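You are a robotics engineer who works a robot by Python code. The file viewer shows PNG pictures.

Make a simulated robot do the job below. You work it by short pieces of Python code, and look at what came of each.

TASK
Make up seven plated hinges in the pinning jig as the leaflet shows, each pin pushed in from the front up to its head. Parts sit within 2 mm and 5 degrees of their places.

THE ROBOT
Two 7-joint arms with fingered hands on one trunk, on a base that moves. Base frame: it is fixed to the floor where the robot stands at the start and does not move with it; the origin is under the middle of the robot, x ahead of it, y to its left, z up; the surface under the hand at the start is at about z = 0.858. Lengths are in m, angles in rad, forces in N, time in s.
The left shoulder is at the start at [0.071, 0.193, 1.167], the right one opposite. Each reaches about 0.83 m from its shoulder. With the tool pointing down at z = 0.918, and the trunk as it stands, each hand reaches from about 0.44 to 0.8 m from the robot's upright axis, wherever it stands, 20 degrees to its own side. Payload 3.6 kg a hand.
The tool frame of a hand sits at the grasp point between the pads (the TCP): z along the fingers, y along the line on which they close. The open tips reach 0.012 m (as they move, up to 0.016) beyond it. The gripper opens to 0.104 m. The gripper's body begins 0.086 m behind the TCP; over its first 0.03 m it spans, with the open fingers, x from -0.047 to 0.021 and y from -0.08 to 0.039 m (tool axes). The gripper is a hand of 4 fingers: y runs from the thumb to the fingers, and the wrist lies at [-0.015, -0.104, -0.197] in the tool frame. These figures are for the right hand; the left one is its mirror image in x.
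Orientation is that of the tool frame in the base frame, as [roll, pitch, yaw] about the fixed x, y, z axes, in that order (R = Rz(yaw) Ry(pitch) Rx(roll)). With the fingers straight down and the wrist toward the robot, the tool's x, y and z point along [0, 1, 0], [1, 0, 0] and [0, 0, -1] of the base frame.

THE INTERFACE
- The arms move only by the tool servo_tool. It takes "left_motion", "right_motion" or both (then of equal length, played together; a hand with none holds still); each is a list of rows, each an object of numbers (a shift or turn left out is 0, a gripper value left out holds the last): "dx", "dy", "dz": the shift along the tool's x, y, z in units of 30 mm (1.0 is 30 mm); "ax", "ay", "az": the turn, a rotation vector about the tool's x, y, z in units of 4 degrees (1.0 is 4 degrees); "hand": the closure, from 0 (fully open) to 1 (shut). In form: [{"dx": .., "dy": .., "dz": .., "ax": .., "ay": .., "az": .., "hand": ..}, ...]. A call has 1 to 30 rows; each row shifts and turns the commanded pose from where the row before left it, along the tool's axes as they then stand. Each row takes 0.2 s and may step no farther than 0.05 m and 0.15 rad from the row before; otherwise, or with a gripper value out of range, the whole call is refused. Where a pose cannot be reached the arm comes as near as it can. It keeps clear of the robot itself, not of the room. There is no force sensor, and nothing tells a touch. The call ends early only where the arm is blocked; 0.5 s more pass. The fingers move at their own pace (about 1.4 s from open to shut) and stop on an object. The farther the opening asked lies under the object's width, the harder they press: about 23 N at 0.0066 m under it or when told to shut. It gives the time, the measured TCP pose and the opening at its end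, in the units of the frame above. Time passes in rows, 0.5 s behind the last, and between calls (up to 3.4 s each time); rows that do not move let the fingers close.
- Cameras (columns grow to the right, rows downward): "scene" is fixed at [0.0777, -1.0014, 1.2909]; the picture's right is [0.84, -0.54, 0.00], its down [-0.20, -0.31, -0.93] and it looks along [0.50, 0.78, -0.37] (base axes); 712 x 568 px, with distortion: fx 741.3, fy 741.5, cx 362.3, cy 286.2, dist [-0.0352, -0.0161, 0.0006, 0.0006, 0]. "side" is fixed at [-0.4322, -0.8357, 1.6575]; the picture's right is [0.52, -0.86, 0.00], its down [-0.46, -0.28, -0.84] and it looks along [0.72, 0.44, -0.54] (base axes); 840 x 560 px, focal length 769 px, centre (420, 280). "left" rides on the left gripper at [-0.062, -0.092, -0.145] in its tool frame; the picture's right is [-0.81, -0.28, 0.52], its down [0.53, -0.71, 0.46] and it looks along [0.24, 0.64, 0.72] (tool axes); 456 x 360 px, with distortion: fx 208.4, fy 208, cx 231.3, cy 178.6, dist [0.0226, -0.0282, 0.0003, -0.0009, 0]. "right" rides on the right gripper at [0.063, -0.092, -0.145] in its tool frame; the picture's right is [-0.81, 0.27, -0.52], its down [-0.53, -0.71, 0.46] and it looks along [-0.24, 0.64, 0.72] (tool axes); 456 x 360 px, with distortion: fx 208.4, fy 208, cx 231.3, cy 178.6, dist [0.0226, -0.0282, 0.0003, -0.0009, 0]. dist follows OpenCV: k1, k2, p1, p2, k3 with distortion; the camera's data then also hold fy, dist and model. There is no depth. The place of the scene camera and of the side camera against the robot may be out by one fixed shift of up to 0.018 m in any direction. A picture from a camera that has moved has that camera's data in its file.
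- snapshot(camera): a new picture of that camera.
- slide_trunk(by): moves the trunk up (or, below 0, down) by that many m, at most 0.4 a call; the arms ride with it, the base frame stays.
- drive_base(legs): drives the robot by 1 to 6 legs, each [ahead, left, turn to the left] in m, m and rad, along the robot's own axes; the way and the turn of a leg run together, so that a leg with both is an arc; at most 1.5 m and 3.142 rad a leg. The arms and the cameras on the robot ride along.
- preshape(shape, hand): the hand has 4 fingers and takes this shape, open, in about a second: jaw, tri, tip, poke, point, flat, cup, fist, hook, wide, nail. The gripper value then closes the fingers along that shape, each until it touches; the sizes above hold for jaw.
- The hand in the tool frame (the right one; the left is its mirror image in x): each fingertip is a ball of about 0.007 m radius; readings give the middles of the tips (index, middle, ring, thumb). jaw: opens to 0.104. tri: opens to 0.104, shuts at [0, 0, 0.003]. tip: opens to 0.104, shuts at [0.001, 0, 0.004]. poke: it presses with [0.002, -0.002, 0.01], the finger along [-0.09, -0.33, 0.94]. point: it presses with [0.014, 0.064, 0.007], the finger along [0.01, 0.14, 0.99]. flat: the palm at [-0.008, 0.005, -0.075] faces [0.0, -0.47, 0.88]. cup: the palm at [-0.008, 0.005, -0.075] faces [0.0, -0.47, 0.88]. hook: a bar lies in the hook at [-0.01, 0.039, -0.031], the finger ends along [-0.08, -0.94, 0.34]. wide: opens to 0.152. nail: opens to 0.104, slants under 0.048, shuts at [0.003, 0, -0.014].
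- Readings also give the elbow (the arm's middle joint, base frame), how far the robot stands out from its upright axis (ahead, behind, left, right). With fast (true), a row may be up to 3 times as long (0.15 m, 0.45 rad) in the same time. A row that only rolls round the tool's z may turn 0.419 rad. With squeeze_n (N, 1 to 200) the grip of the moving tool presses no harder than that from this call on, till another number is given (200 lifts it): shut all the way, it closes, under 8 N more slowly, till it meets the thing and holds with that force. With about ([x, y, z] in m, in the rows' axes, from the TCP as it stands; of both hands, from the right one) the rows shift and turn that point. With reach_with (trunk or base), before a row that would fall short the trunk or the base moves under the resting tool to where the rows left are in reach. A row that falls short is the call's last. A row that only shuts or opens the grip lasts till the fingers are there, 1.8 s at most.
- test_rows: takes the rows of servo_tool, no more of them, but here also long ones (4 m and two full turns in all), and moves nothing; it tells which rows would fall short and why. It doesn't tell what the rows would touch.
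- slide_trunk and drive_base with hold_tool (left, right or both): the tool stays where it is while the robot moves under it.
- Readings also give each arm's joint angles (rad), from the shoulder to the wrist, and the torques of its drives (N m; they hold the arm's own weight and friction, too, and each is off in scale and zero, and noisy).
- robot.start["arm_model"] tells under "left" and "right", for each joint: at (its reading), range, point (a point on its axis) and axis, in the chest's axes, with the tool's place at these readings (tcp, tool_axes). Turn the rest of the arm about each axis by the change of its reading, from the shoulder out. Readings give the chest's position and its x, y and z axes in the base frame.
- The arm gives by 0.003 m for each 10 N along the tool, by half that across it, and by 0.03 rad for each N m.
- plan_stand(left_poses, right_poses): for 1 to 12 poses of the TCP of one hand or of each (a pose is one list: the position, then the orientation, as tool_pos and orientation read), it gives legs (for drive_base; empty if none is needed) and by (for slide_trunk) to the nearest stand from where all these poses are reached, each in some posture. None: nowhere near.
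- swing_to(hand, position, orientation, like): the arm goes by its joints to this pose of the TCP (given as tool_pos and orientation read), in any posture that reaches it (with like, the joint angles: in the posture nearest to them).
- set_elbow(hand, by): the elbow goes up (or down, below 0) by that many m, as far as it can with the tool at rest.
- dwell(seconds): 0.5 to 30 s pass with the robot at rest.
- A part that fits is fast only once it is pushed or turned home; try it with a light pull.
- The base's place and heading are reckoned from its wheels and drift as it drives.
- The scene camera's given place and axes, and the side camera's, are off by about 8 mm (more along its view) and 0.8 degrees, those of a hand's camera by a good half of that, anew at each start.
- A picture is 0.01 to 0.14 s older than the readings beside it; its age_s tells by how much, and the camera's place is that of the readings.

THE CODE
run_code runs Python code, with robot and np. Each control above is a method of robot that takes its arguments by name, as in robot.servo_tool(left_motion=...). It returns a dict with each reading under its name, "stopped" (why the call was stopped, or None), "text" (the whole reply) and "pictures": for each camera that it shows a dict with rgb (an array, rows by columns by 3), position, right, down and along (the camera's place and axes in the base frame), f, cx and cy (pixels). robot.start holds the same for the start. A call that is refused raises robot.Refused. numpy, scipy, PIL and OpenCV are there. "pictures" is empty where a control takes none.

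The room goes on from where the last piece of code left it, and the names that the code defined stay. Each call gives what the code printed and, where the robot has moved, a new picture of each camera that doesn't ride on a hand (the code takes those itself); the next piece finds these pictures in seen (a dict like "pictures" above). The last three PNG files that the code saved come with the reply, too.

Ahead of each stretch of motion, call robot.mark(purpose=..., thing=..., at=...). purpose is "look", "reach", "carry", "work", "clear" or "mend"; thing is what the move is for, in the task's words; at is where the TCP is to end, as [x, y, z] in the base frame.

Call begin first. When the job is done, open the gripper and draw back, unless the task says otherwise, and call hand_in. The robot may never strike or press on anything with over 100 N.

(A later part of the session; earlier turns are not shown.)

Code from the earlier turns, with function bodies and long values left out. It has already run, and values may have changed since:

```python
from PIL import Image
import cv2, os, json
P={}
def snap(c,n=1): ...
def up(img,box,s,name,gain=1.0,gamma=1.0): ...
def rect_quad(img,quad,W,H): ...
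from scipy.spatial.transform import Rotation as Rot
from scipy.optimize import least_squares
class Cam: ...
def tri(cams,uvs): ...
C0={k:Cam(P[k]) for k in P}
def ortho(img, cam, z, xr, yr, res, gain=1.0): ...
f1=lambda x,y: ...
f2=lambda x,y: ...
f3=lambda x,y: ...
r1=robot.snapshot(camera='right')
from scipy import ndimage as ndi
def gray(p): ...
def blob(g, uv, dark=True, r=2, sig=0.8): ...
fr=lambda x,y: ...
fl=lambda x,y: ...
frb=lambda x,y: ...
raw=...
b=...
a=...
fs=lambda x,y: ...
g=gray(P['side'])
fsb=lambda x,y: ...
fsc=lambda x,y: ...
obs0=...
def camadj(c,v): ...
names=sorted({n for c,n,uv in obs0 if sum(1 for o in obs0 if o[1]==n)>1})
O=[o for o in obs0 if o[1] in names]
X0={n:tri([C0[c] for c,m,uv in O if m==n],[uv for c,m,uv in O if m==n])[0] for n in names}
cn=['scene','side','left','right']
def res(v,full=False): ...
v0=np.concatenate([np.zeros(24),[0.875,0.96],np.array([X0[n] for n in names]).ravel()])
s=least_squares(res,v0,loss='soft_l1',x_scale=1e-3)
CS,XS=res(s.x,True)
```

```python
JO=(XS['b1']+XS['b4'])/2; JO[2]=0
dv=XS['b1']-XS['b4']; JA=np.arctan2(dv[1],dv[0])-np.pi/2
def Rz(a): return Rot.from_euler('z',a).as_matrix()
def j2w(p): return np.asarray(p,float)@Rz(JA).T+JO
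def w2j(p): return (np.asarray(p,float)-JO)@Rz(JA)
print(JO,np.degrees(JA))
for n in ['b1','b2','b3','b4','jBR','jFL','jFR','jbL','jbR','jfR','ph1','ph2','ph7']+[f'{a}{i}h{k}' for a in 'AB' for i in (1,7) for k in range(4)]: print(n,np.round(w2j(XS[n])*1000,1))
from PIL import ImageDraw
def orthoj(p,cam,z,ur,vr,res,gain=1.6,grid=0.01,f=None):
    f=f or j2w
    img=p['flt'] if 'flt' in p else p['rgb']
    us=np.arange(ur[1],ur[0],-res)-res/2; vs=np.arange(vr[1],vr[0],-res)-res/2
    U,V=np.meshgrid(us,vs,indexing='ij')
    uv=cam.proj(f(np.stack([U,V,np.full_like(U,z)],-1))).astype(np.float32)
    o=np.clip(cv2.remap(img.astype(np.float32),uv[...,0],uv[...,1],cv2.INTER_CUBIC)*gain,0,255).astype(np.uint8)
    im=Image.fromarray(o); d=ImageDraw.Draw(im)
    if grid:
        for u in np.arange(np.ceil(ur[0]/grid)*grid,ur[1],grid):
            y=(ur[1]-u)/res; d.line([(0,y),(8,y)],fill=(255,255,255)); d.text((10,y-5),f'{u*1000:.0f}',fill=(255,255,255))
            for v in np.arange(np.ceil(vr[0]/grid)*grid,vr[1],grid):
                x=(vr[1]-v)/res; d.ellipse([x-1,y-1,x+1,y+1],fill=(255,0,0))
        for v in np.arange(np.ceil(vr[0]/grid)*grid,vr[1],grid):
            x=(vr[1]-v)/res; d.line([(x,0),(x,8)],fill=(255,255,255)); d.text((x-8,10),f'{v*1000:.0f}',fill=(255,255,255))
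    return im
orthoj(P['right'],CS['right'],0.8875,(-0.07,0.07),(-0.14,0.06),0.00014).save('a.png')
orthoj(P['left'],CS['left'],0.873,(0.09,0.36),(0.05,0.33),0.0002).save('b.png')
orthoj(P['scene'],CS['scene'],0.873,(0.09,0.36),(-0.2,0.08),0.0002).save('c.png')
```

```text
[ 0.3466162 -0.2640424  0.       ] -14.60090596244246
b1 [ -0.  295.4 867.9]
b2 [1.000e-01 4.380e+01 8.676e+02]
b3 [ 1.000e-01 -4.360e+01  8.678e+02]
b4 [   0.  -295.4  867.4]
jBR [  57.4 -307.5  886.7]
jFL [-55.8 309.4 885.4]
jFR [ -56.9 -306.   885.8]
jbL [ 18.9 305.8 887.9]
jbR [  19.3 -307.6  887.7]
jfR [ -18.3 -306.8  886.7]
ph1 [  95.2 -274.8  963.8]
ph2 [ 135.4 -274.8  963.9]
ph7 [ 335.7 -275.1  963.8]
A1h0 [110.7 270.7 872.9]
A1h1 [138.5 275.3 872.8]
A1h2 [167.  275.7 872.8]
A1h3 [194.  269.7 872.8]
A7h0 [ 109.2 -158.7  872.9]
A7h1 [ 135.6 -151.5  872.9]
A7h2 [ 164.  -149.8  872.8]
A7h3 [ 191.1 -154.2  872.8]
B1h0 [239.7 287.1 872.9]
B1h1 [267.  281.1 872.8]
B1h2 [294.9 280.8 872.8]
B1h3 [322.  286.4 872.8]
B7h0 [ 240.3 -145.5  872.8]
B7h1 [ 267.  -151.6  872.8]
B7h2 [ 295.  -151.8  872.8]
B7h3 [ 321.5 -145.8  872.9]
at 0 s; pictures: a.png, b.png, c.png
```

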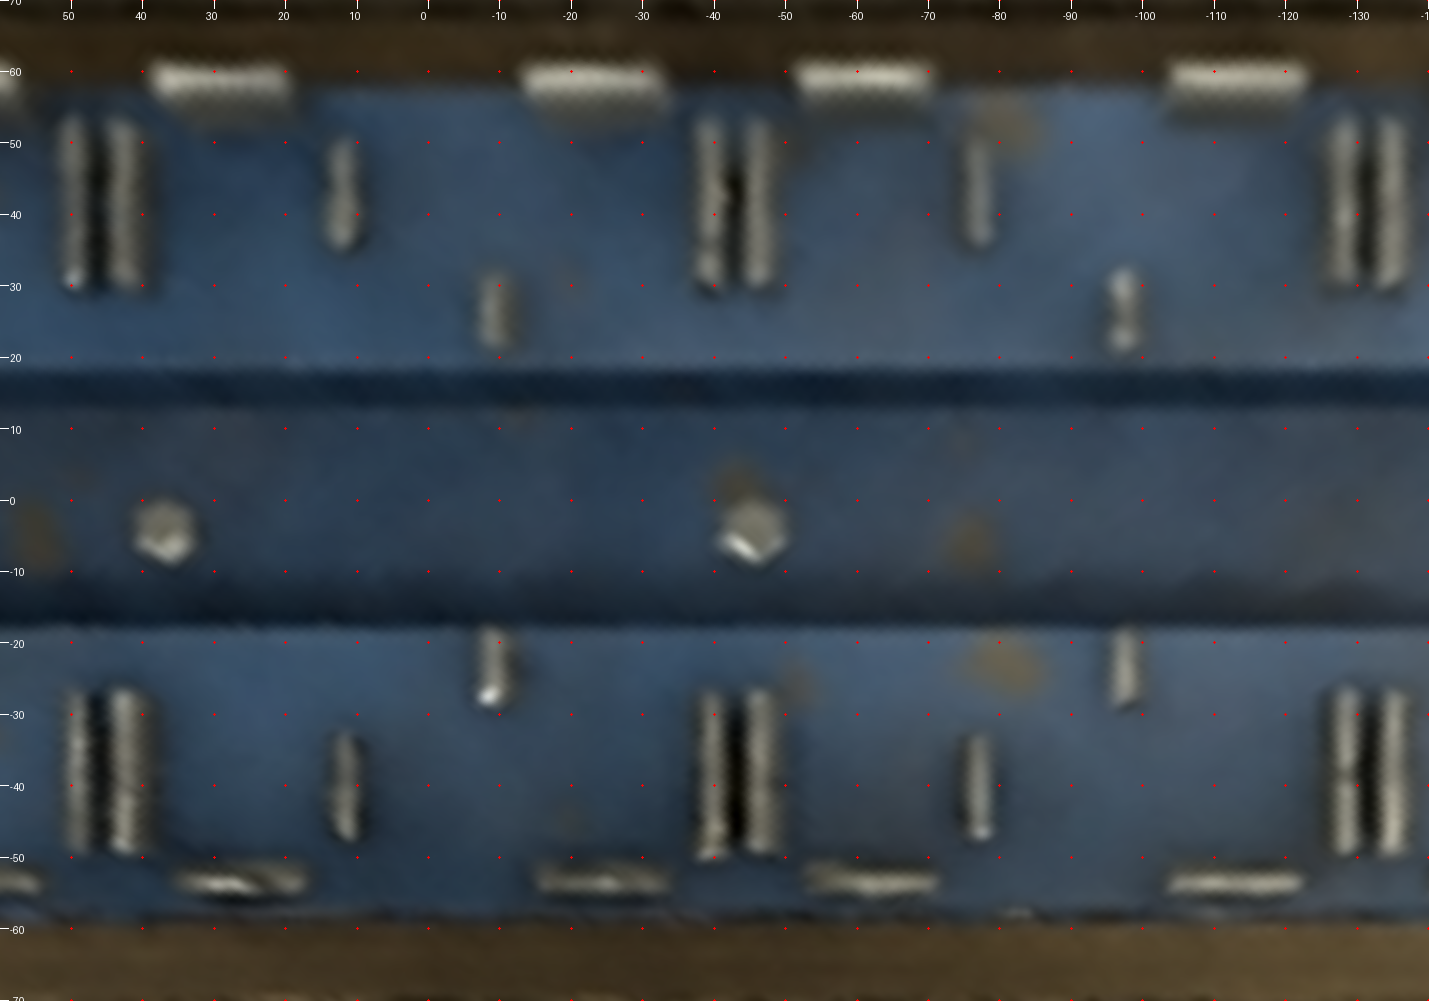

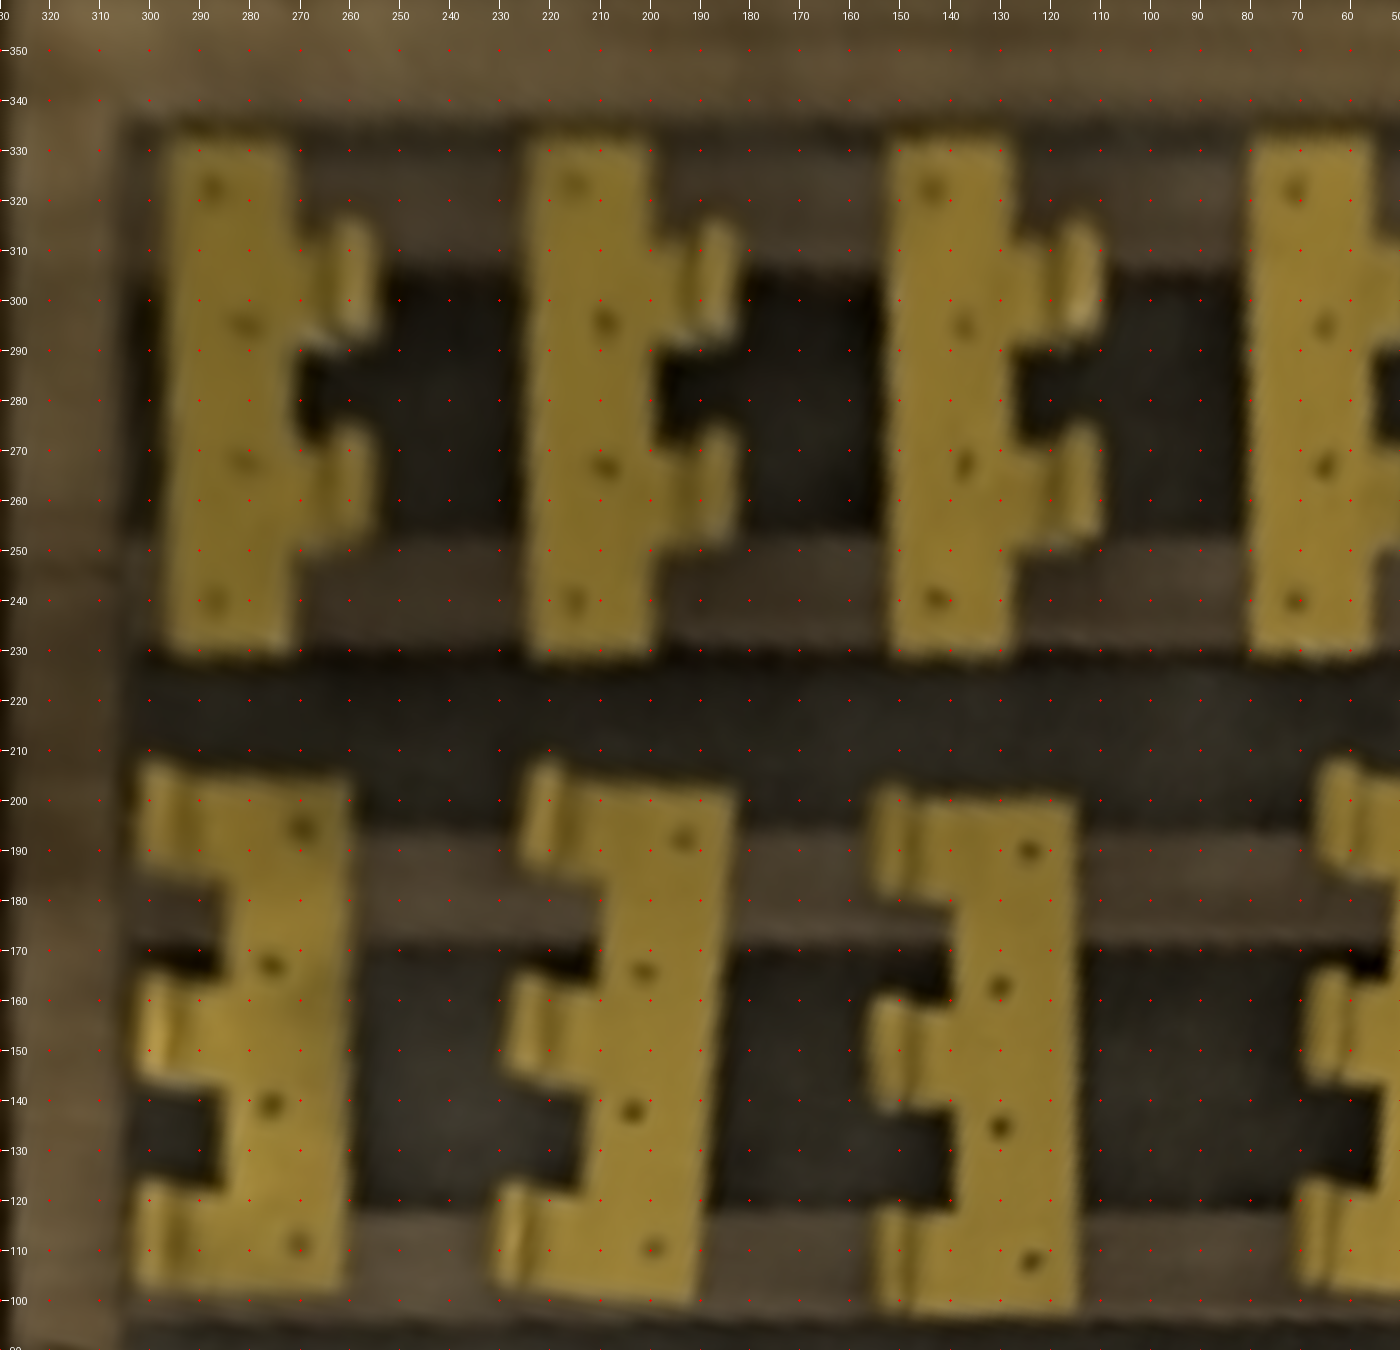

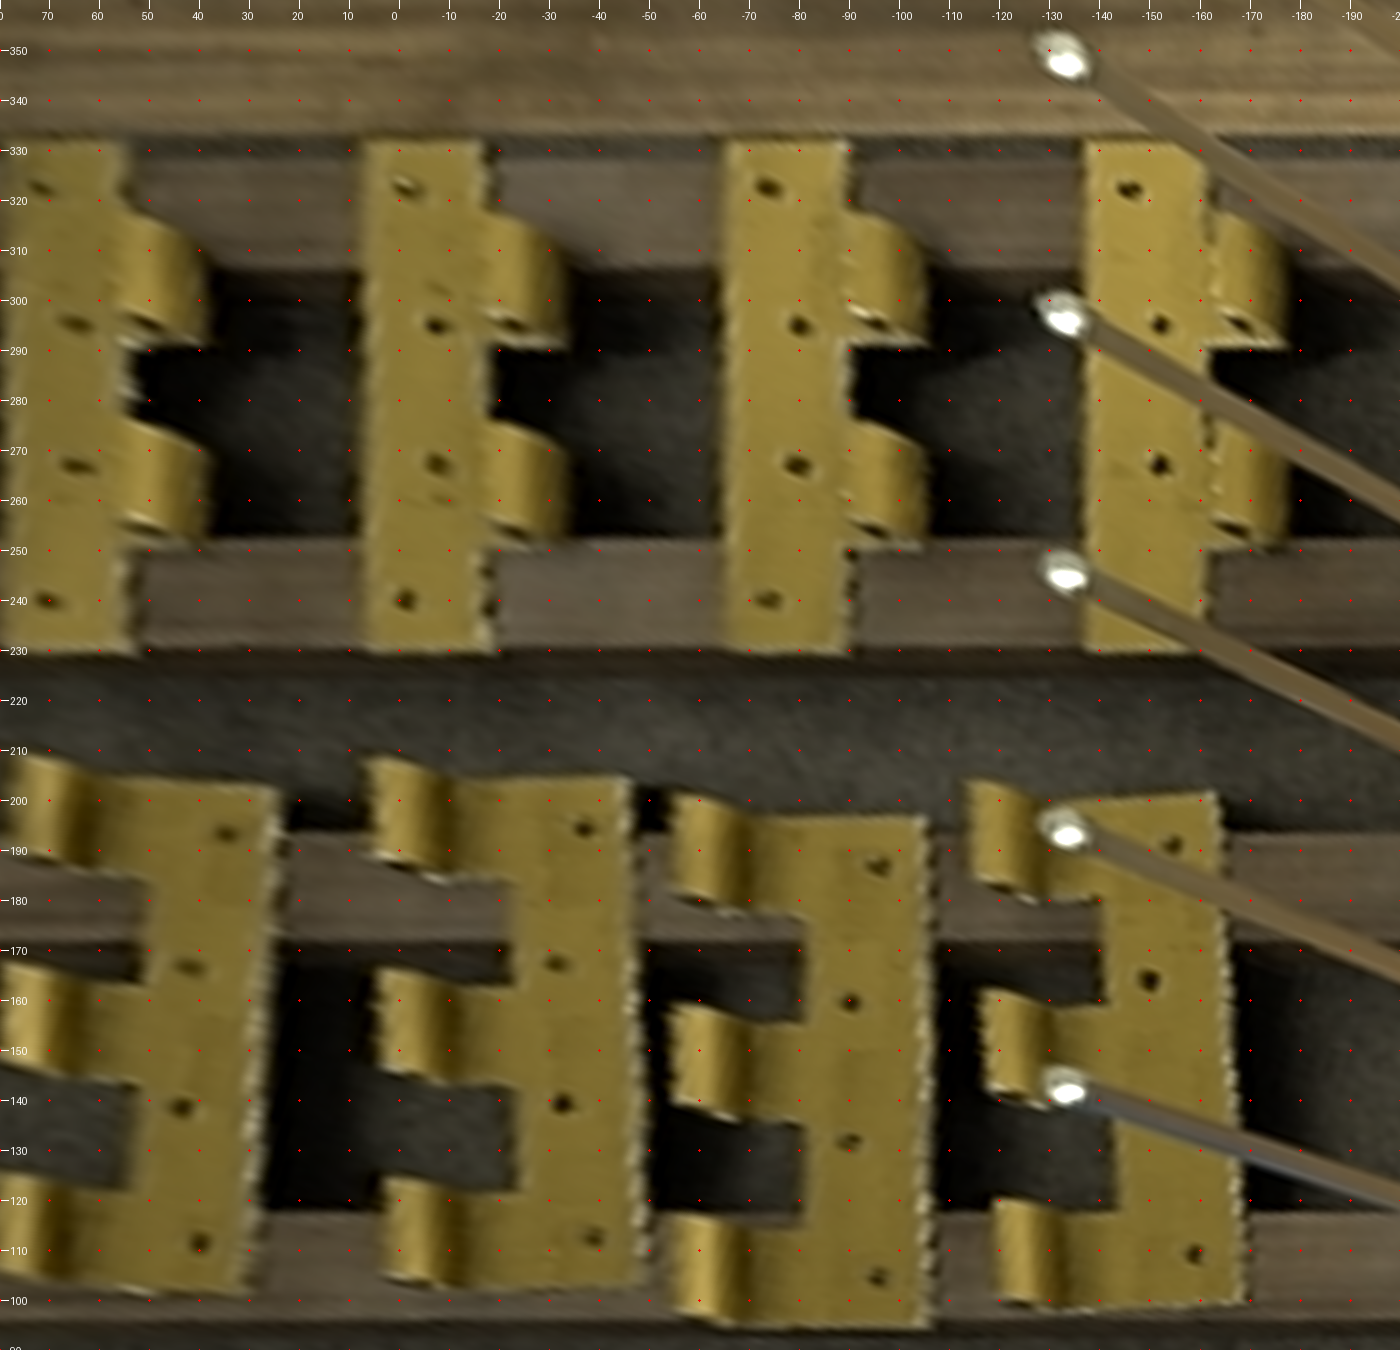

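```python
AM=robot.start['arm_model']
def rotm(a,t):
    K=np.array([[0,-a[2],a[1]],[a[2],0,-a[0]],[-a[1],a[0],0]]); return np.eye(3)+np.sin(t)*K+(1-np.cos(t))*K@K
class Arm:
    def __init__(s,side):
        m=AM[side]; s.q0=np.array(m['at']); s.lim=np.array(m['range']); s.pt=np.array(m['point']); s.ax=np.array(m['axis']); s.ax/=np.linalg.norm(s.ax,axis=1)[:,None]
        s.tcp=np.array(m['tcp']); s.TR=np.array(m['tool_axes']).T
    def fk(s,q,ch):
        R=ch[1].copy(); p=ch[0].copy(); pts=[]; axs=[]
        for i in range(7):
            pts.append(R@s.pt[i]+p); axs.append(R@s.ax[i])
            Ri=rotm(s.ax[i],q[i]-s.q0[i]); p=p+R@(s.pt[i]-Ri@s.pt[i]); R=R@Ri
        return R@s.tcp+p,R@s.TR,np.array(pts),np.array(axs)
    def ik(s,p,Rt,q,ch,it=120,center=0.3):
        q=q.copy(); mid=s.lim.mean(1); hw=(s.lim[:,1]-s.lim[:,0])/2
        for k in range(it):
            t,R,pts,axs=s.fk(q,ch)
            e=np.r_[p-t,0.3*Rot.from_matrix(Rt@R.T).as_rotvec()]
            J=np.r_[np.cross(axs,t-pts).T,0.3*axs.T]
            Jp=J.T@np.linalg.inv(J@J.T+1e-4*np.eye(6))
            x=(q-mid)/hw
            dq=Jp@e+(np.eye(7)-Jp@J)@(-center*x**5/hw)*(k<it-10)
            n=np.abs(dq).max(); 
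            if n>0.25: dq*=0.25/n
            q=np.clip(q+dq,s.lim[:,0],s.lim[:,1])
            if n<1e-4: break
        return q,np.linalg.norm(e),np.minimum(q-s.lim[:,0],s.lim[:,1]-q).min(),pts[3]
ARM={k:Arm(k) for k in ['left','right']}
S=robot.start
ch0=(np.array(S['chest position']),np.array(S['chest axes']).T)
for k in ARM:
    t,R,pts,axs=ARM[k].fk(np.array(S[k+'_joint angles']),ch0); print(k,t,S[k+'_tool_pos'],np.round(R,2),np.round(pts,3))
U=Rz(JA)[:,0]; V=Rz(JA)[:,1]; Z=np.array([0,0,1.])
def frame(y,z):
    z=np.array(z,float); z/=np.linalg.norm(z); y=np.array(y,float); y=y-z*(y@z); y/=np.linalg.norm(y); return np.c_[np.cross(y,z),y,z]
PITCH=0.0876
for k,Rt in [('right',frame(V,-Z)),('left',frame(-V,-Z))]:
    q=np.array(S[k+'_joint angles'])
    for nm,u,v in [('A1',.152,.28),('J1',0,.25),('B1',.281,.284),('J4',0,0),('B4',.281,.067),('A7',.15,-.14),('B7',.281,-.15),('J7',0,-.28)]:
        p=j2w([u,v,0.895]); q,e,m,el=ARM[k].ik(p,Rt,q,ch0)
        print(k,nm,np.round(p,3),'err %.4f margin %.2f'%(e,m),np.round(q,2),np.round(el,2))
```

```text
left [ 0.48075734 -0.05776381  1.18044484] [0.4813, -0.0578, 1.1803] [[ 0.  1. -0.]
 [ 1. -0. -0.]
 [-0. -0. -1.]] [[ 0.071  0.124  1.167]
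 [ 0.071  0.192  1.167]
 [ 0.162  0.206  1.184]
 [ 0.375  0.211  1.239]
 [ 0.395  0.131  1.288]
 [ 0.377 -0.043  1.378]
 [ 0.41  -0.043  1.334]]
right [ 0.3441636  -0.38417011  1.08630586] [0.3437, -0.3832, 1.0857] [[-0.  1.  0.]
 [ 1.  0.  0.]
 [ 0.  0. -1.]] [[ 0.071 -0.125  1.167]
 [ 0.071 -0.193  1.167]
 [ 0.029 -0.258  1.22 ]
 [-0.042 -0.424  1.347]
 [ 0.054 -0.432  1.337]
 [ 0.239 -0.4    1.283]
 [ 0.273 -0.4    1.24 ]]
right A1 [ 0.564 -0.031  0.895] err 0.0206 margin 0.00 [-1.03  2.57  1.24  1.44  2.06 -0.72 -0.67] [ 0.35 -0.34  1.17]
right J1 [ 0.41  -0.022  0.895] err 0.0000 margin 0.13 [-0.82  2.43  1.    2.13  1.45 -0.49  0.12] [ 0.32 -0.38  1.22]
right B1 [ 0.69  -0.06   0.895] err 0.2067 margin 0.00 [-1.15  2.57  1.44  0.68  2.22 -1.06 -1.11] [ 0.35 -0.34  1.14]
right J4 [ 0.347 -0.264  0.895] err 0.0000 margin 0.32 [-0.08  1.47  0.35  2.19  1.87 -0.99 -0.9 ] [ 0.08 -0.5   1.14]
right B4 [ 0.635 -0.27   0.895] err 0.0002 margin 0.02 [-1.13  2.52  1.33  0.66  2.42 -1.24 -1.47] [ 0.34 -0.35  1.15]
right A7 [ 0.456 -0.437  0.895] err 0.0001 margin 0.35 [-0.68  1.86  0.76  1.27  2.51 -1.19 -1.68] [ 0.18 -0.49  1.19]
right B7 [ 0.581 -0.48   0.895] err 0.0571 margin 0.02 [-1.14  2.35  1.35  0.28  2.48 -1.58 -1.89] [ 0.33 -0.37  1.14]
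right J7 [ 0.276 -0.535  0.895] err 0.0000 margin 0.34 [-0.4   1.22  0.95  1.42  1.99 -1.67 -1.72] [ 0.01 -0.49  1.1 ]
left A1 [ 0.564 -0.031  0.895] err 0.0000 margin 0.62 [ 1.76  0.22 -1.23  1.    1.76 -1.35 -1.16] [0.37 0.23 1.08]
left J1 [ 0.41  -0.022  0.895] err 0.0000 margin 0.65 [ 1.65  0.57 -1.3   1.87  1.62 -1.18 -0.65] [0.33 0.34 1.06]
left B1 [ 0.69  -0.06   0.895] err 0.0731 margin 0.33 [ 1.87 -0.07 -1.19  0.37  1.77 -1.4  -1.48] [0.37 0.11 1.13]
left J4 [ 0.347 -0.264  0.895] err 0.0000 margin 0.26 [ 1.74 -0.14 -1.48  1.47  1.41 -1.04 -0.29] [0.36 0.12 1.07]
left B4 [ 0.635 -0.27   0.895] err 0.1352 margin 0.00 [ 1.88 -0.4  -1.17  0.03  1.69 -1.23 -1.38] [0.36 0.07 1.11]
left A7 [ 0.456 -0.437  0.895] err 0.3542 margin 0.00 [ 1.82 -0.4  -1.31  0.35  1.6  -1.08 -0.86] [0.34 0.04 1.12]
left B7 [ 0.581 -0.48   0.895] err 0.3673 margin 0.09 [ 1.77 -0.31 -1.34  0.35  1.58 -1.04 -0.88] [0.34 0.04 1.1 ]
left J7 [ 0.276 -0.535  0.895] err 0.3977 margin 0.00 [ 1.75 -0.4  -1.54  0.62  1.43 -0.97 -0.34] [0.33 0.04 1.08]
at 0 s; pictures: none, as the robot has not moved
```

```python
def pose6(p,R): return [float(x) for x in np.r_[p,Rot.from_matrix(R).as_euler('xyz')]]
RR=frame(V,-Z); RL=frame(-V,-Z)
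pts={'A1':(.152,.28),'J1':(0,.29),'B1':(.281,.284),'J4':(0,0),'B4':(.281,.067),'A7':(.15,-.14),'B7':(.281,-.15),'J7':(0,-.28)}
def ps(hand,names,Rt,extra=[]):
    L=[pose6(j2w([*pts[n],0.885]),Rt) for n in names]+extra
    r=robot.plan_stand(**{hand+'_poses':L}); return r['text']
print('all right',ps('right',list(pts),RR))
print('all left',ps('left',list(pts),RL))
for n in pts: print(n,'R',ps('right',[n],RR),' | L',ps('left',[n],RL))
up(P['side']['rgb'],(0,0,420,560),2.2,'a.png',1.3)
```

```text
all right legs: [[0.075, 0.0, 0.0], [0.0, 0.0, 0.262]]
by: 0.0
all left legs: [[0.15, -0.225, 0.0], [0.0, 0.0, -0.524]]
by: 0.1
A1 R legs: []
by: -0.1  | L legs: [[0.075, 0.0, 0.0]]
by: 0.0
J1 R legs: []
by: 0.0  | L legs: []
by: 0.0
B1 R legs: [[0.075, 0.0, 0.0], [0.0, 0.0, 0.262]]
by: -0.1  | L legs: [[0.15, -0.15, 0.0], [0.0, 0.0, -0.262]]
by: 0.0
J4 R legs: []
by: 0.0  | L legs: []
by: 0.0
B4 R legs: [[0.075, -0.075, 0.0]]
by: -0.1  | L legs: [[0.15, -0.225, 0.0]]
by: 0.0
A7 R legs: [[0.0, -0.075, 0.0]]
by: 0.0  | L legs: [[0.15, -0.15, 0.0]]
by: 0.0
B7 R legs: [[0.15, -0.15, 0.0]]
by: 0.0  | L legs: [[0.15, -0.3, 0.0]]
by: -0.1
J7 R legs: []
by: -0.1  | L legs: [[0.0, -0.225, 0.0]]
by: 0.0
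at 0 s; pictures: scene, side, a.png
```

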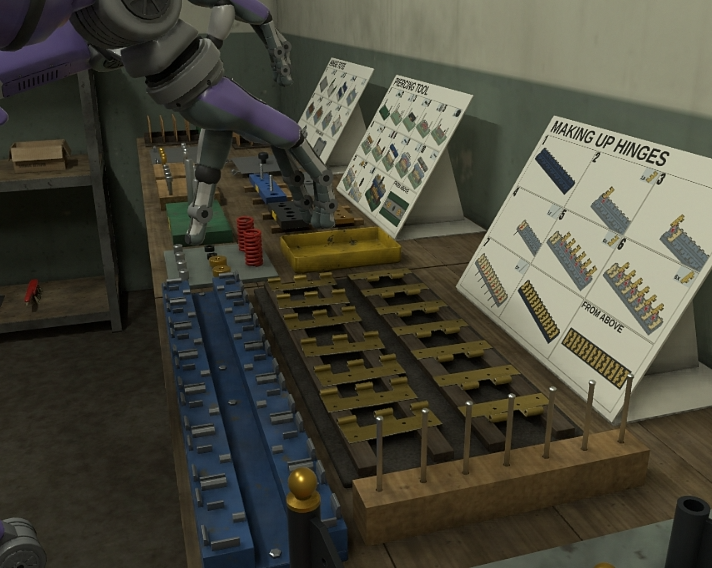

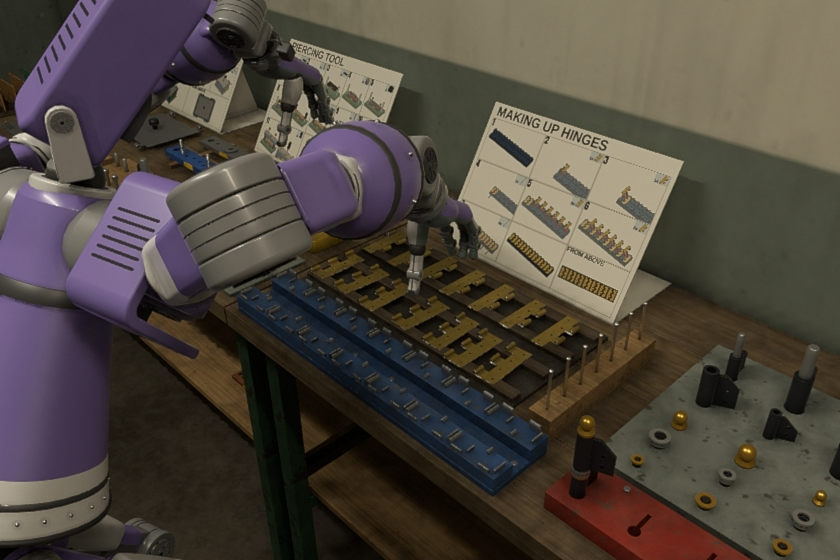

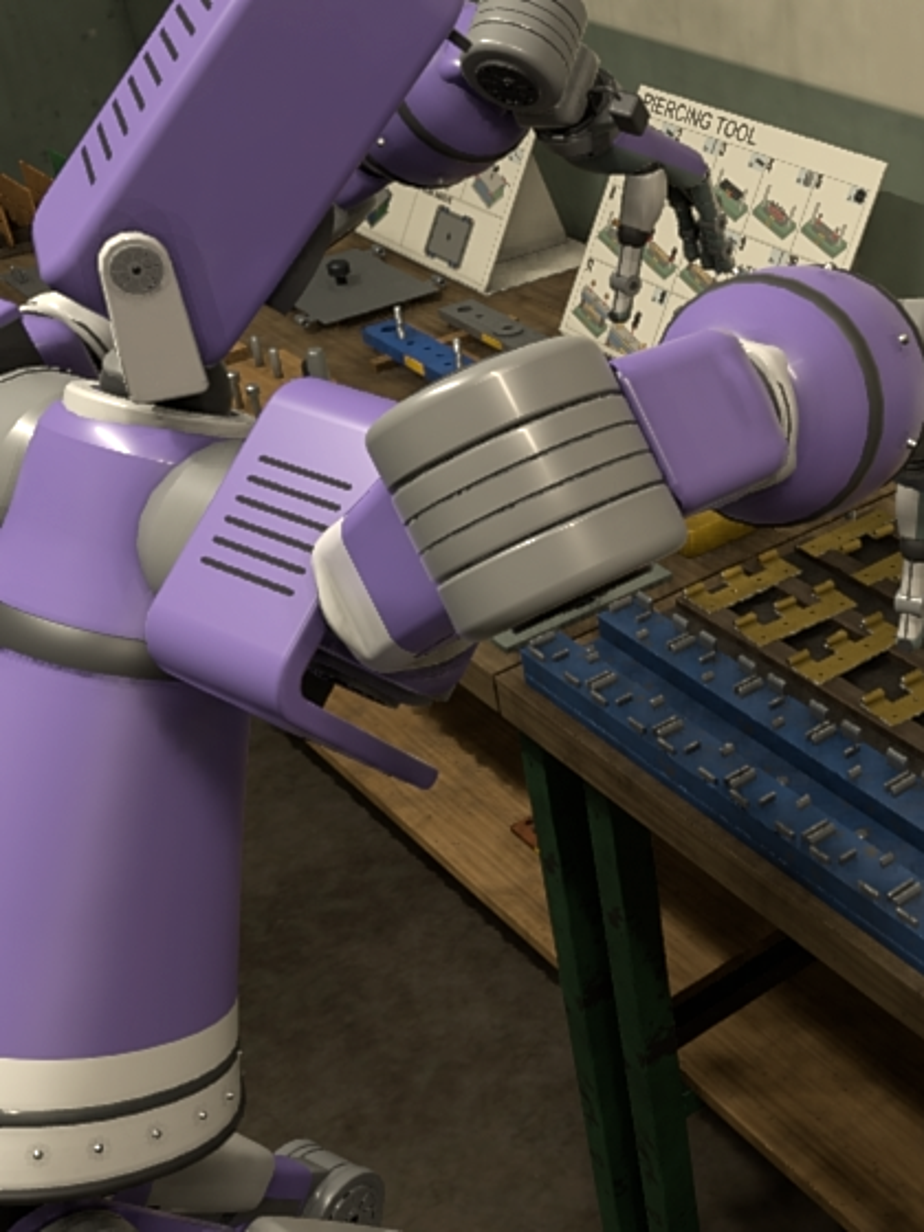

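```python
rng=np.random.default_rng(0)
def chest_at(x,y,h,ch=ch0):
    return (Rz(h)@ch[0]+np.array([x,y,0]),Rz(h)@ch[1])
def multi(k,p,Rt,ch,n=12):
    out=[]
    for i in range(n):
        q=rng.uniform(ARM[k].lim[:,0],ARM[k].lim[:,1])
        q,e,m,el=ARM[k].ik(p,Rt,q,ch)
        if e<1e-3: out.append((m,q,el))
    return sorted(out,key=lambda t:-t[0])
ch=chest_at(0.075,0,0.262)
for n in ['J1','B1','B7','J7']:
    print(n)
    for m,q,el in multi('right',j2w([*pts[n],0.885]),RR,ch,16)[:5]: print('  %.2f'%m,np.round(q,2),np.round(el,2))
q=np.array(S['right_joint angles'])
t,R,pp,axs=ARM['right'].fk(q,ch0); print(np.linalg.norm(pp[3]-pp[1]),np.linalg.norm(pp[5]-pp[3]),np.linalg.norm(t-pp[5]),R.T@(pp[5]-t),R.T@axs[6])
print(w2j([0,0,0]))
```

```text
J1
  0.01 [-0.7   2.26  0.75  2.5   0.69 -0.58  0.96] [ 0.45 -0.34  1.23]
  0.01 [-0.72  2.24  0.78  2.5  -2.43  0.6  -2.22] [ 0.45 -0.34  1.22]
  0.01 [ 1.69  1.07 -1.55  2.51 -2.21  0.94 -2.66] [ 0.42 -0.38  1.1 ]
  0.01 [ 1.75  1.07 -1.62  2.51 -2.22  0.92 -2.64] [ 0.42 -0.38  1.11]
  0.01 [ 1.83  1.07 -1.7   2.51 -2.23  0.89 -2.61] [ 0.42 -0.37  1.12]
B1
  0.77 [ 1.42  0.81 -0.8   1.42  1.49 -1.24 -0.68] [ 0.44 -0.32  1.04]
  0.60 [ 1.89  0.93 -1.57  1.42 -1.23  0.89  2.41] [ 0.45 -0.34  1.13]
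  0.54 [ 1.42  0.81 -0.81  1.42 -1.64  1.23  2.46] [ 0.44 -0.32  1.04]
  0.54 [ 1.52  0.86 -0.99  1.42 -1.54  1.14  2.46] [ 0.44 -0.33  1.07]
  0.24 [-0.91  2.27  1.02  1.42  2.29 -0.68 -0.91] [ 0.46 -0.33  1.19]
B7
  0.67 [-0.37  1.9  -0.13  0.88 -0.    1.32  1.01] [ 0.36 -0.43  1.21]
  0.52 [ 1.38  1.49 -1.15  0.88  2.35 -1.46 -1.81] [ 0.32 -0.45  1.14]
  0.51 [ 1.41  1.5  -1.19  0.88  2.35 -1.46 -1.81] [ 0.32 -0.45  1.15]
  0.51 [ 1.42  1.5  -1.2   0.88  2.35 -1.46 -1.81] [ 0.32 -0.45  1.15]
  0.47 [ 0.79  1.42 -0.35  0.88 -1.01  1.54  1.4 ] [ 0.31 -0.45  1.12]
J7
  0.38 [ 1.19  2.18 -1.88  1.47 -0.17  1.23  0.57] [ 0.16 -0.46  1.28]
  0.32 [ 2.46  1.05  1.76  1.47  1.09  1.69 -0.3 ] [ 0.39 -0.41  1.21]
  0.32 [ 2.46  1.05  1.76  1.47  1.09  1.69 -0.3 ] [ 0.39 -0.41  1.21]
  0.32 [ 2.46  1.05  1.76  1.47  1.09  1.69 -0.3 ] [ 0.39 -0.41  1.21]
  0.25 [-0.82  0.73  1.35  1.47 -1.16  1.76  1.21] [ 0.05 -0.44  1.11]
0.313389122079118 0.2894371899389048 0.22375388935020454 [-0.01500921 -0.10453045 -0.19727007] [5.21706426e-05 6.01777081e-01 7.98634711e-01]
[-0.40198334  0.16813857  0.        ]
at 0 s; pictures: none, as the robot has not moved
```

```python
LOG=[]
def upd(r):
    global ST
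    ST=r; LOG.append({k:v for k,v in r.items() if k not in('pictures','text')})
    if r.get('stopped'): print('STOPPED:',r['stopped'])
    return r
ST=robot.start
pA1=j2w([.152,.28,0.875])
robot.mark(purpose='reach',thing='three-knuckle hinge leaf',at=[float(x) for x in pA1])
r=upd(robot.preshape(shape='nail',hand='right')); print(r['text'])
r=upd(robot.servo_tool(right_motion=[{'hand':0.54}])); print(r['text'])
a=snap('scene',6); b=snap('right',6); c=snap('side',6)
up(a['rgb'],(150,100,370,270),6,'a.png',1.8)
up(b['rgb'],(130,90,400,340),5,'b.png',1.4)
up(c['rgb'],(390,170,500,310),8,'c.png',1.8)
N48=(a,b,c,r)
```

```text
time_s: 0.9
left_tool_pos: [0.4812, -0.0579, 1.1802]
left_orientation: [-3.14, 0.001, 1.571]
left_grip_width: 0.1036
left_shape: jaw
left_fingertips: [[-0.0057, 0.0581, 0.0034], [0.0107, 0.0593, 0.004], [0.0278, 0.0603, 0.0], [-0.0006, -0.0596, 0.0019]]
left_joint angles: [2.251, 0.143, -1.08, 1.703, 1.131, -2.005, 1.346]
left_joint torques: [15.66, 0.87, 6.81, -0.27, -0.62, 0.19, 0.08]
left_elbow: [0.376, 0.2129, 1.2375]
right_tool_pos: [0.3437, -0.3832, 1.0857]
right_orientation: [3.14, -0.002, 1.574]
right_grip_width: 0.1033
right_shape: nail
right_fingertips: [[-0.0001, 0.0577, 0.0028], [-0.0083, -0.0031, -0.0434], [-0.0252, -0.007, -0.05], [-0.0001, -0.0584, 0.0017]]
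right_joint angles: [1.162, 2.368, -0.656, 2.33, 1.972, -0.661, 0.267]
right_joint torques: [1.72, 7.41, 6.75, -3.37, -0.07, 0.7, -0.12]
right_elbow: [-0.0418, -0.4209, 1.3477]
trunk travel left (down, up): [-0.4, 0.136]
robot x, y, heading: [0.0008, -0.0001, 0.002]
stands out: [0.557, 0.26, 0.275, 0.498]
chest position: [0.053, -0.0003, 1.1766]
chest axes: [[0.8809, 0.0, -0.4734], [0.0, 1.0, 0.0], [0.4734, 0.0, 0.8809]]
time_s: 2.4
left_tool_pos: [0.4813, -0.0578, 1.1802]
left_orientation: [-3.14, 0.001, 1.571]
left_grip_width: 0.1036
left_shape: jaw
left_fingertips: [[-0.0057, 0.0581, 0.0034], [0.0107, 0.0593, 0.004], [0.0278, 0.0603, 0.0], [-0.0006, -0.0596, 0.0019]]
left_joint angles: [2.251, 0.143, -1.08, 1.703, 1.131, -2.005, 1.346]
left_joint torques: [15.61, 0.71, 6.87, -0.26, -0.62, 0.19, 0.08]
left_elbow: [0.376, 0.2129, 1.2375]
right_tool_pos: [0.3437, -0.3832, 1.0857]
right_orientation: [3.14, -0.002, 1.574]
right_grip_width: 0.049
right_shape: nail
right_fingertips: [[0.0012, 0.0304, -0.0145], [-0.0087, -0.004, -0.0466], [-0.0251, -0.0072, -0.0552], [0.0006, -0.0328, -0.014]]
right_joint angles: [1.162, 2.368, -0.656, 2.33, 1.972, -0.661, 0.267]
right_joint torques: [1.65, 7.1, 6.74, -3.49, -0.08, 0.69, -0.13]
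right_elbow: [-0.0418, -0.4209, 1.3477]
right joints allow a turn about the tool's z of: [2.793, -1.92]
trunk travel left (down, up): [-0.4, 0.136]
robot x, y, heading: [0.0008, -0.0001, 0.002]
stands out: [0.557, 0.26, 0.275, 0.498]
chest position: [0.053, -0.0003, 1.1766]
chest axes: [[0.8808, 0.0, -0.4734], [0.0, 1.0, 0.0], [0.4734, 0.0, 0.8808]]
at 2 s; pictures: scene, side, a.png, b.png, c.png
```

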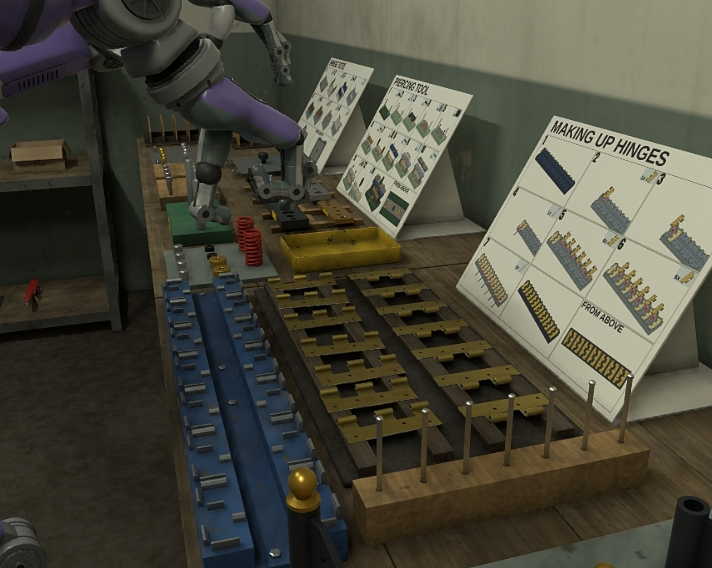

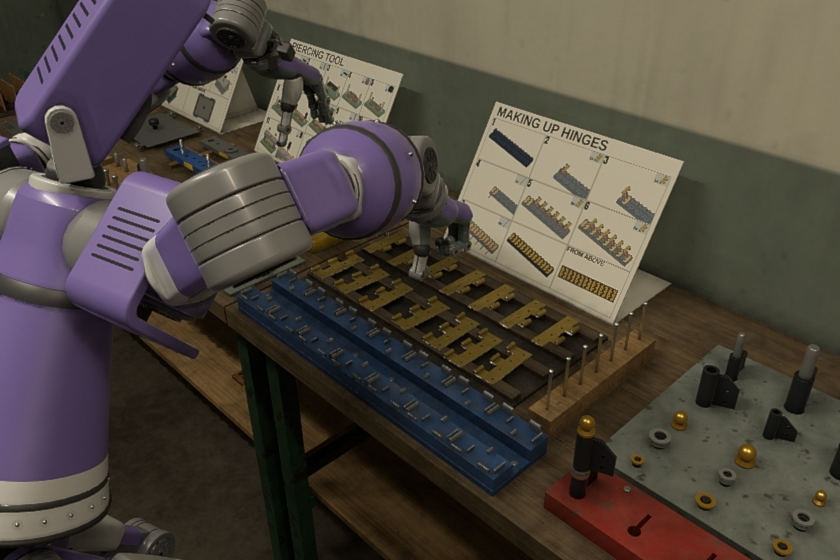

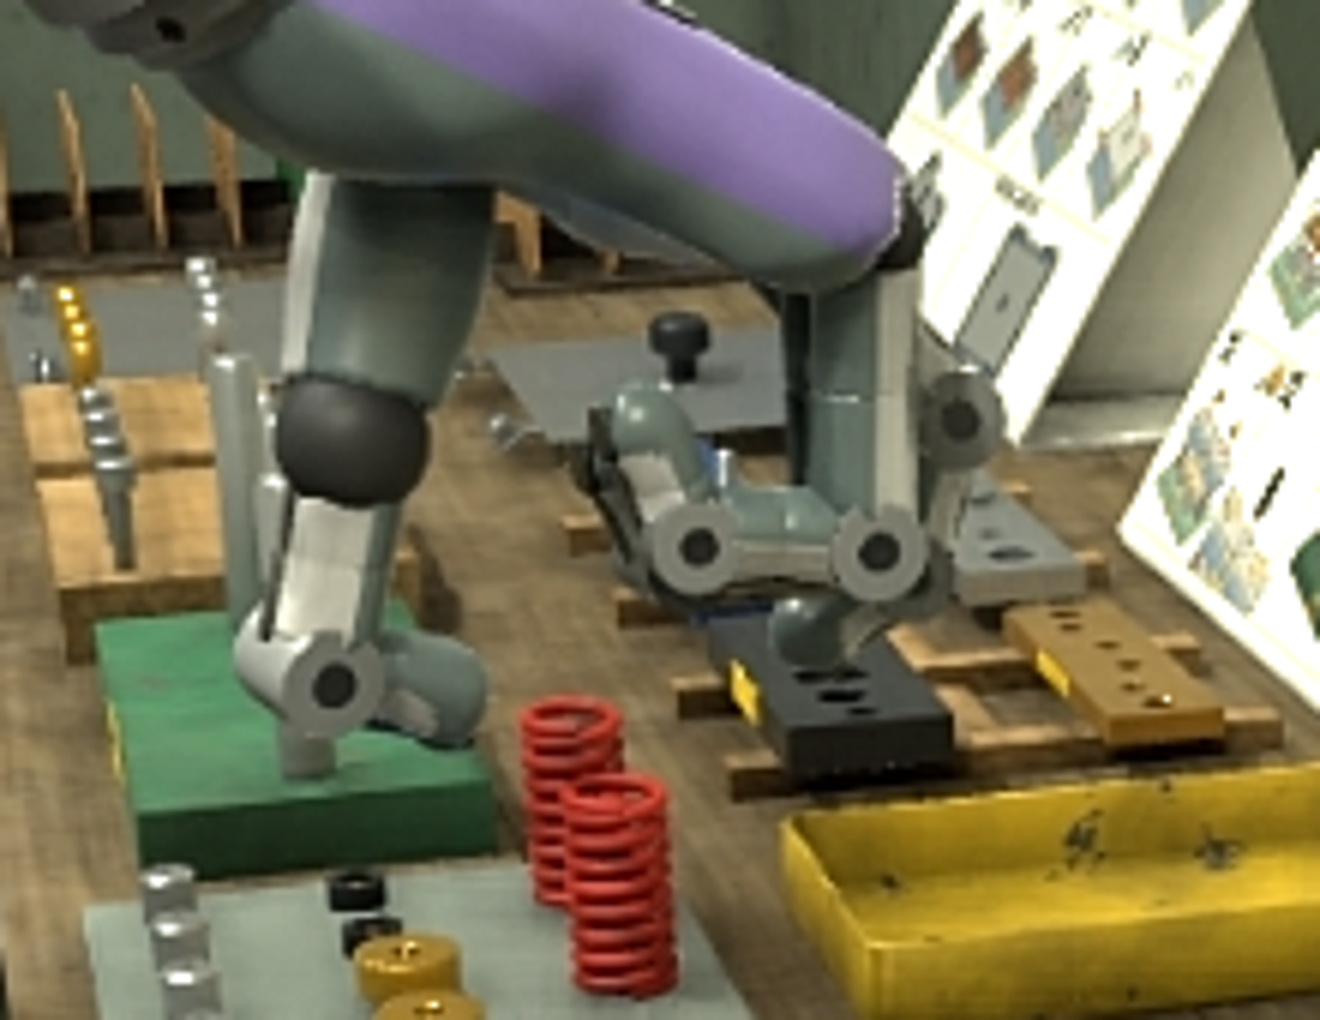

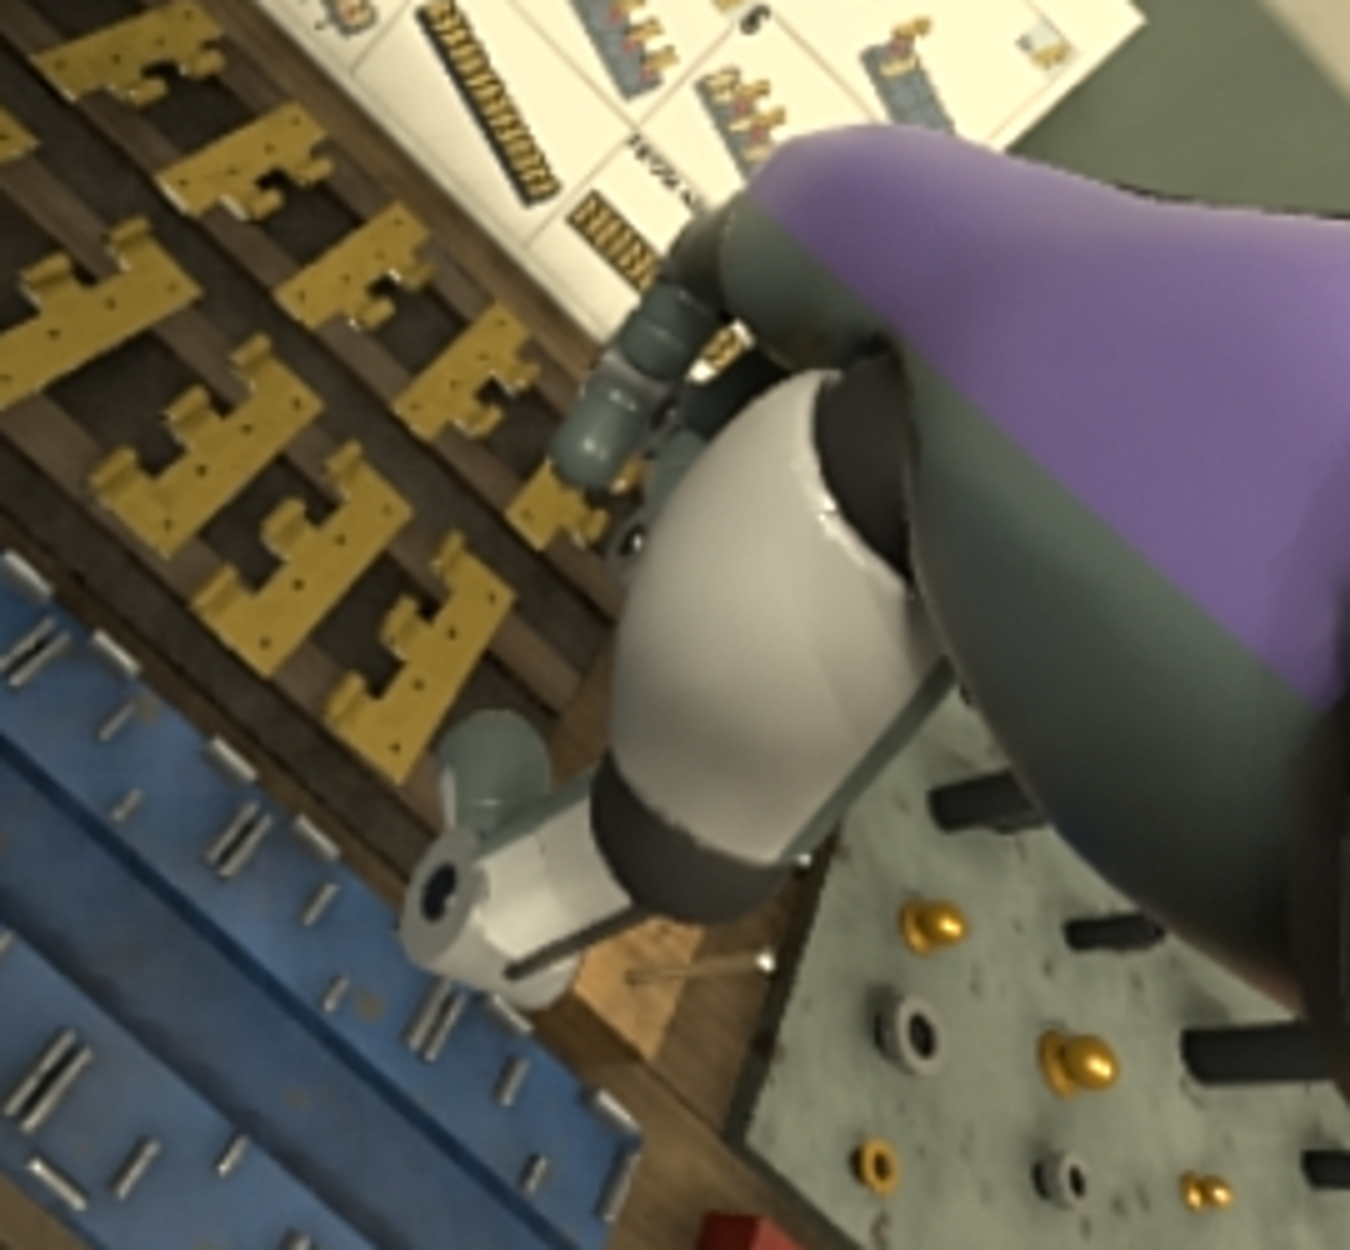

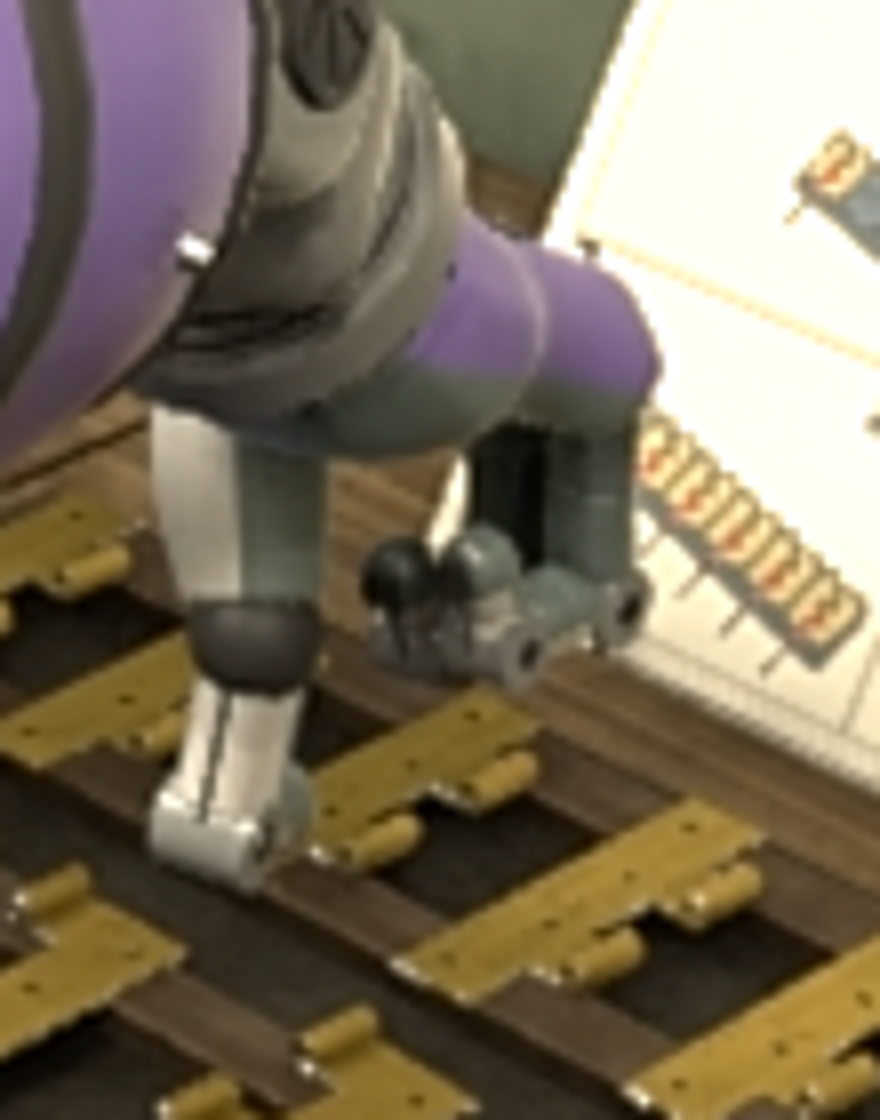

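```python
def Rpose(r,side='right'): return np.array(r[side+'_tool_pos']),Rot.from_euler('xyz',r[side+'_orientation']).as_matrix()
def zoom(p,c,half,s,gain=1.6,gamma=1.0,marks=None,lines=None):
    img=p['flt'] if 'flt' in p else p['rgb'].astype(np.float32)
    hx,hy=(half,half) if np.isscalar(half) else half
    W,H=int(2*hx*s),int(2*hy*s)
    M=np.array([[1/s,0,c[0]-hx],[0,1/s,c[1]-hy]])
    o=cv2.warpAffine(img.astype(np.float32),M,(W,H),flags=cv2.INTER_CUBIC|cv2.WARP_INVERSE_MAP)
    o=(255*np.clip(o*gain/255,0,1)**gamma).astype(np.uint8); im=Image.fromarray(o); d=ImageDraw.Draw(im)
    T=lambda m:((m[0]-c[0]+hx)*s,(m[1]-c[1]+hy)*s)
    for m in (marks if marks is not None else []):
        x,y=T(m); d.ellipse([x-2,y-2,x+2,y+2],fill=(255,0,0))
    for L in (lines or []):
        col=(255,0,0)
        if isinstance(L,tuple): L,col=L
        d.line([T(m) for m in L],fill=col,width=1)
    return im
def hcat(ims):
    W=sum(i.width for i in ims); H=max(i.height for i in ims); o=Image.new('RGB',(W,H)); x=0
    for i in ims: o.paste(i,(x,0)); x+=i.width
    return o
def vcat(ims):
    W=max(i.width for i in ims); H=sum(i.height for i in ims); o=Image.new('RGB',(W,H)); y=0
    for i in ims: o.paste(i,(0,y)); y+=i.height
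    return o
def circ(cam,X,r):
    d=X-cam.C; d/=np.linalg.norm(d); a=np.cross(d,[0,0,1.]); a/=np.linalg.norm(a); b=np.cross(d,a)
    t=np.linspace(0,2*np.pi,40); return cam.proj(X+r*(np.cos(t)[:,None]*a+np.sin(t)[:,None]*b))
rows=[]
for pic,r in [(P['scene'],robot.start),(N48[0],N48[3])]:
    p,R=Rpose(r); T=np.array(r['right_fingertips'])@R.T+p
    rows.append(hcat([zoom(pic,CS['scene'].proj(T[i]),30,11,2.2,0.9,lines=[circ(CS['scene'],T[i],0.007)]) for i in (3,0)]))
vcat(rows).save('a.png')
rows=[]
for pic,r in [(P['right'],robot.start),(N48[1],N48[3])]:
    p,R=Rpose(r); T=np.array(r['right_fingertips'])@R.T+p
    rows.append(hcat([zoom(pic,CS['right'].proj(T[i]),30,11,1.6,0.9,lines=[circ(CS['right'],T[i],0.007)]) for i in (3,0)]))
vcat(rows).save('b.png')
p,R=Rpose(robot.start,'left'); T=np.array(robot.start['left_fingertips'])@R.T+p
hcat([zoom(P['side'],CS['side'].proj(T[i]),25,11,2.0,0.9,lines=[circ(CS['side'],T[i],0.007)]) for i in (3,0)]).save('c.png')
```

```text
at 2 s; pictures: a.png, b.png, c.png
```

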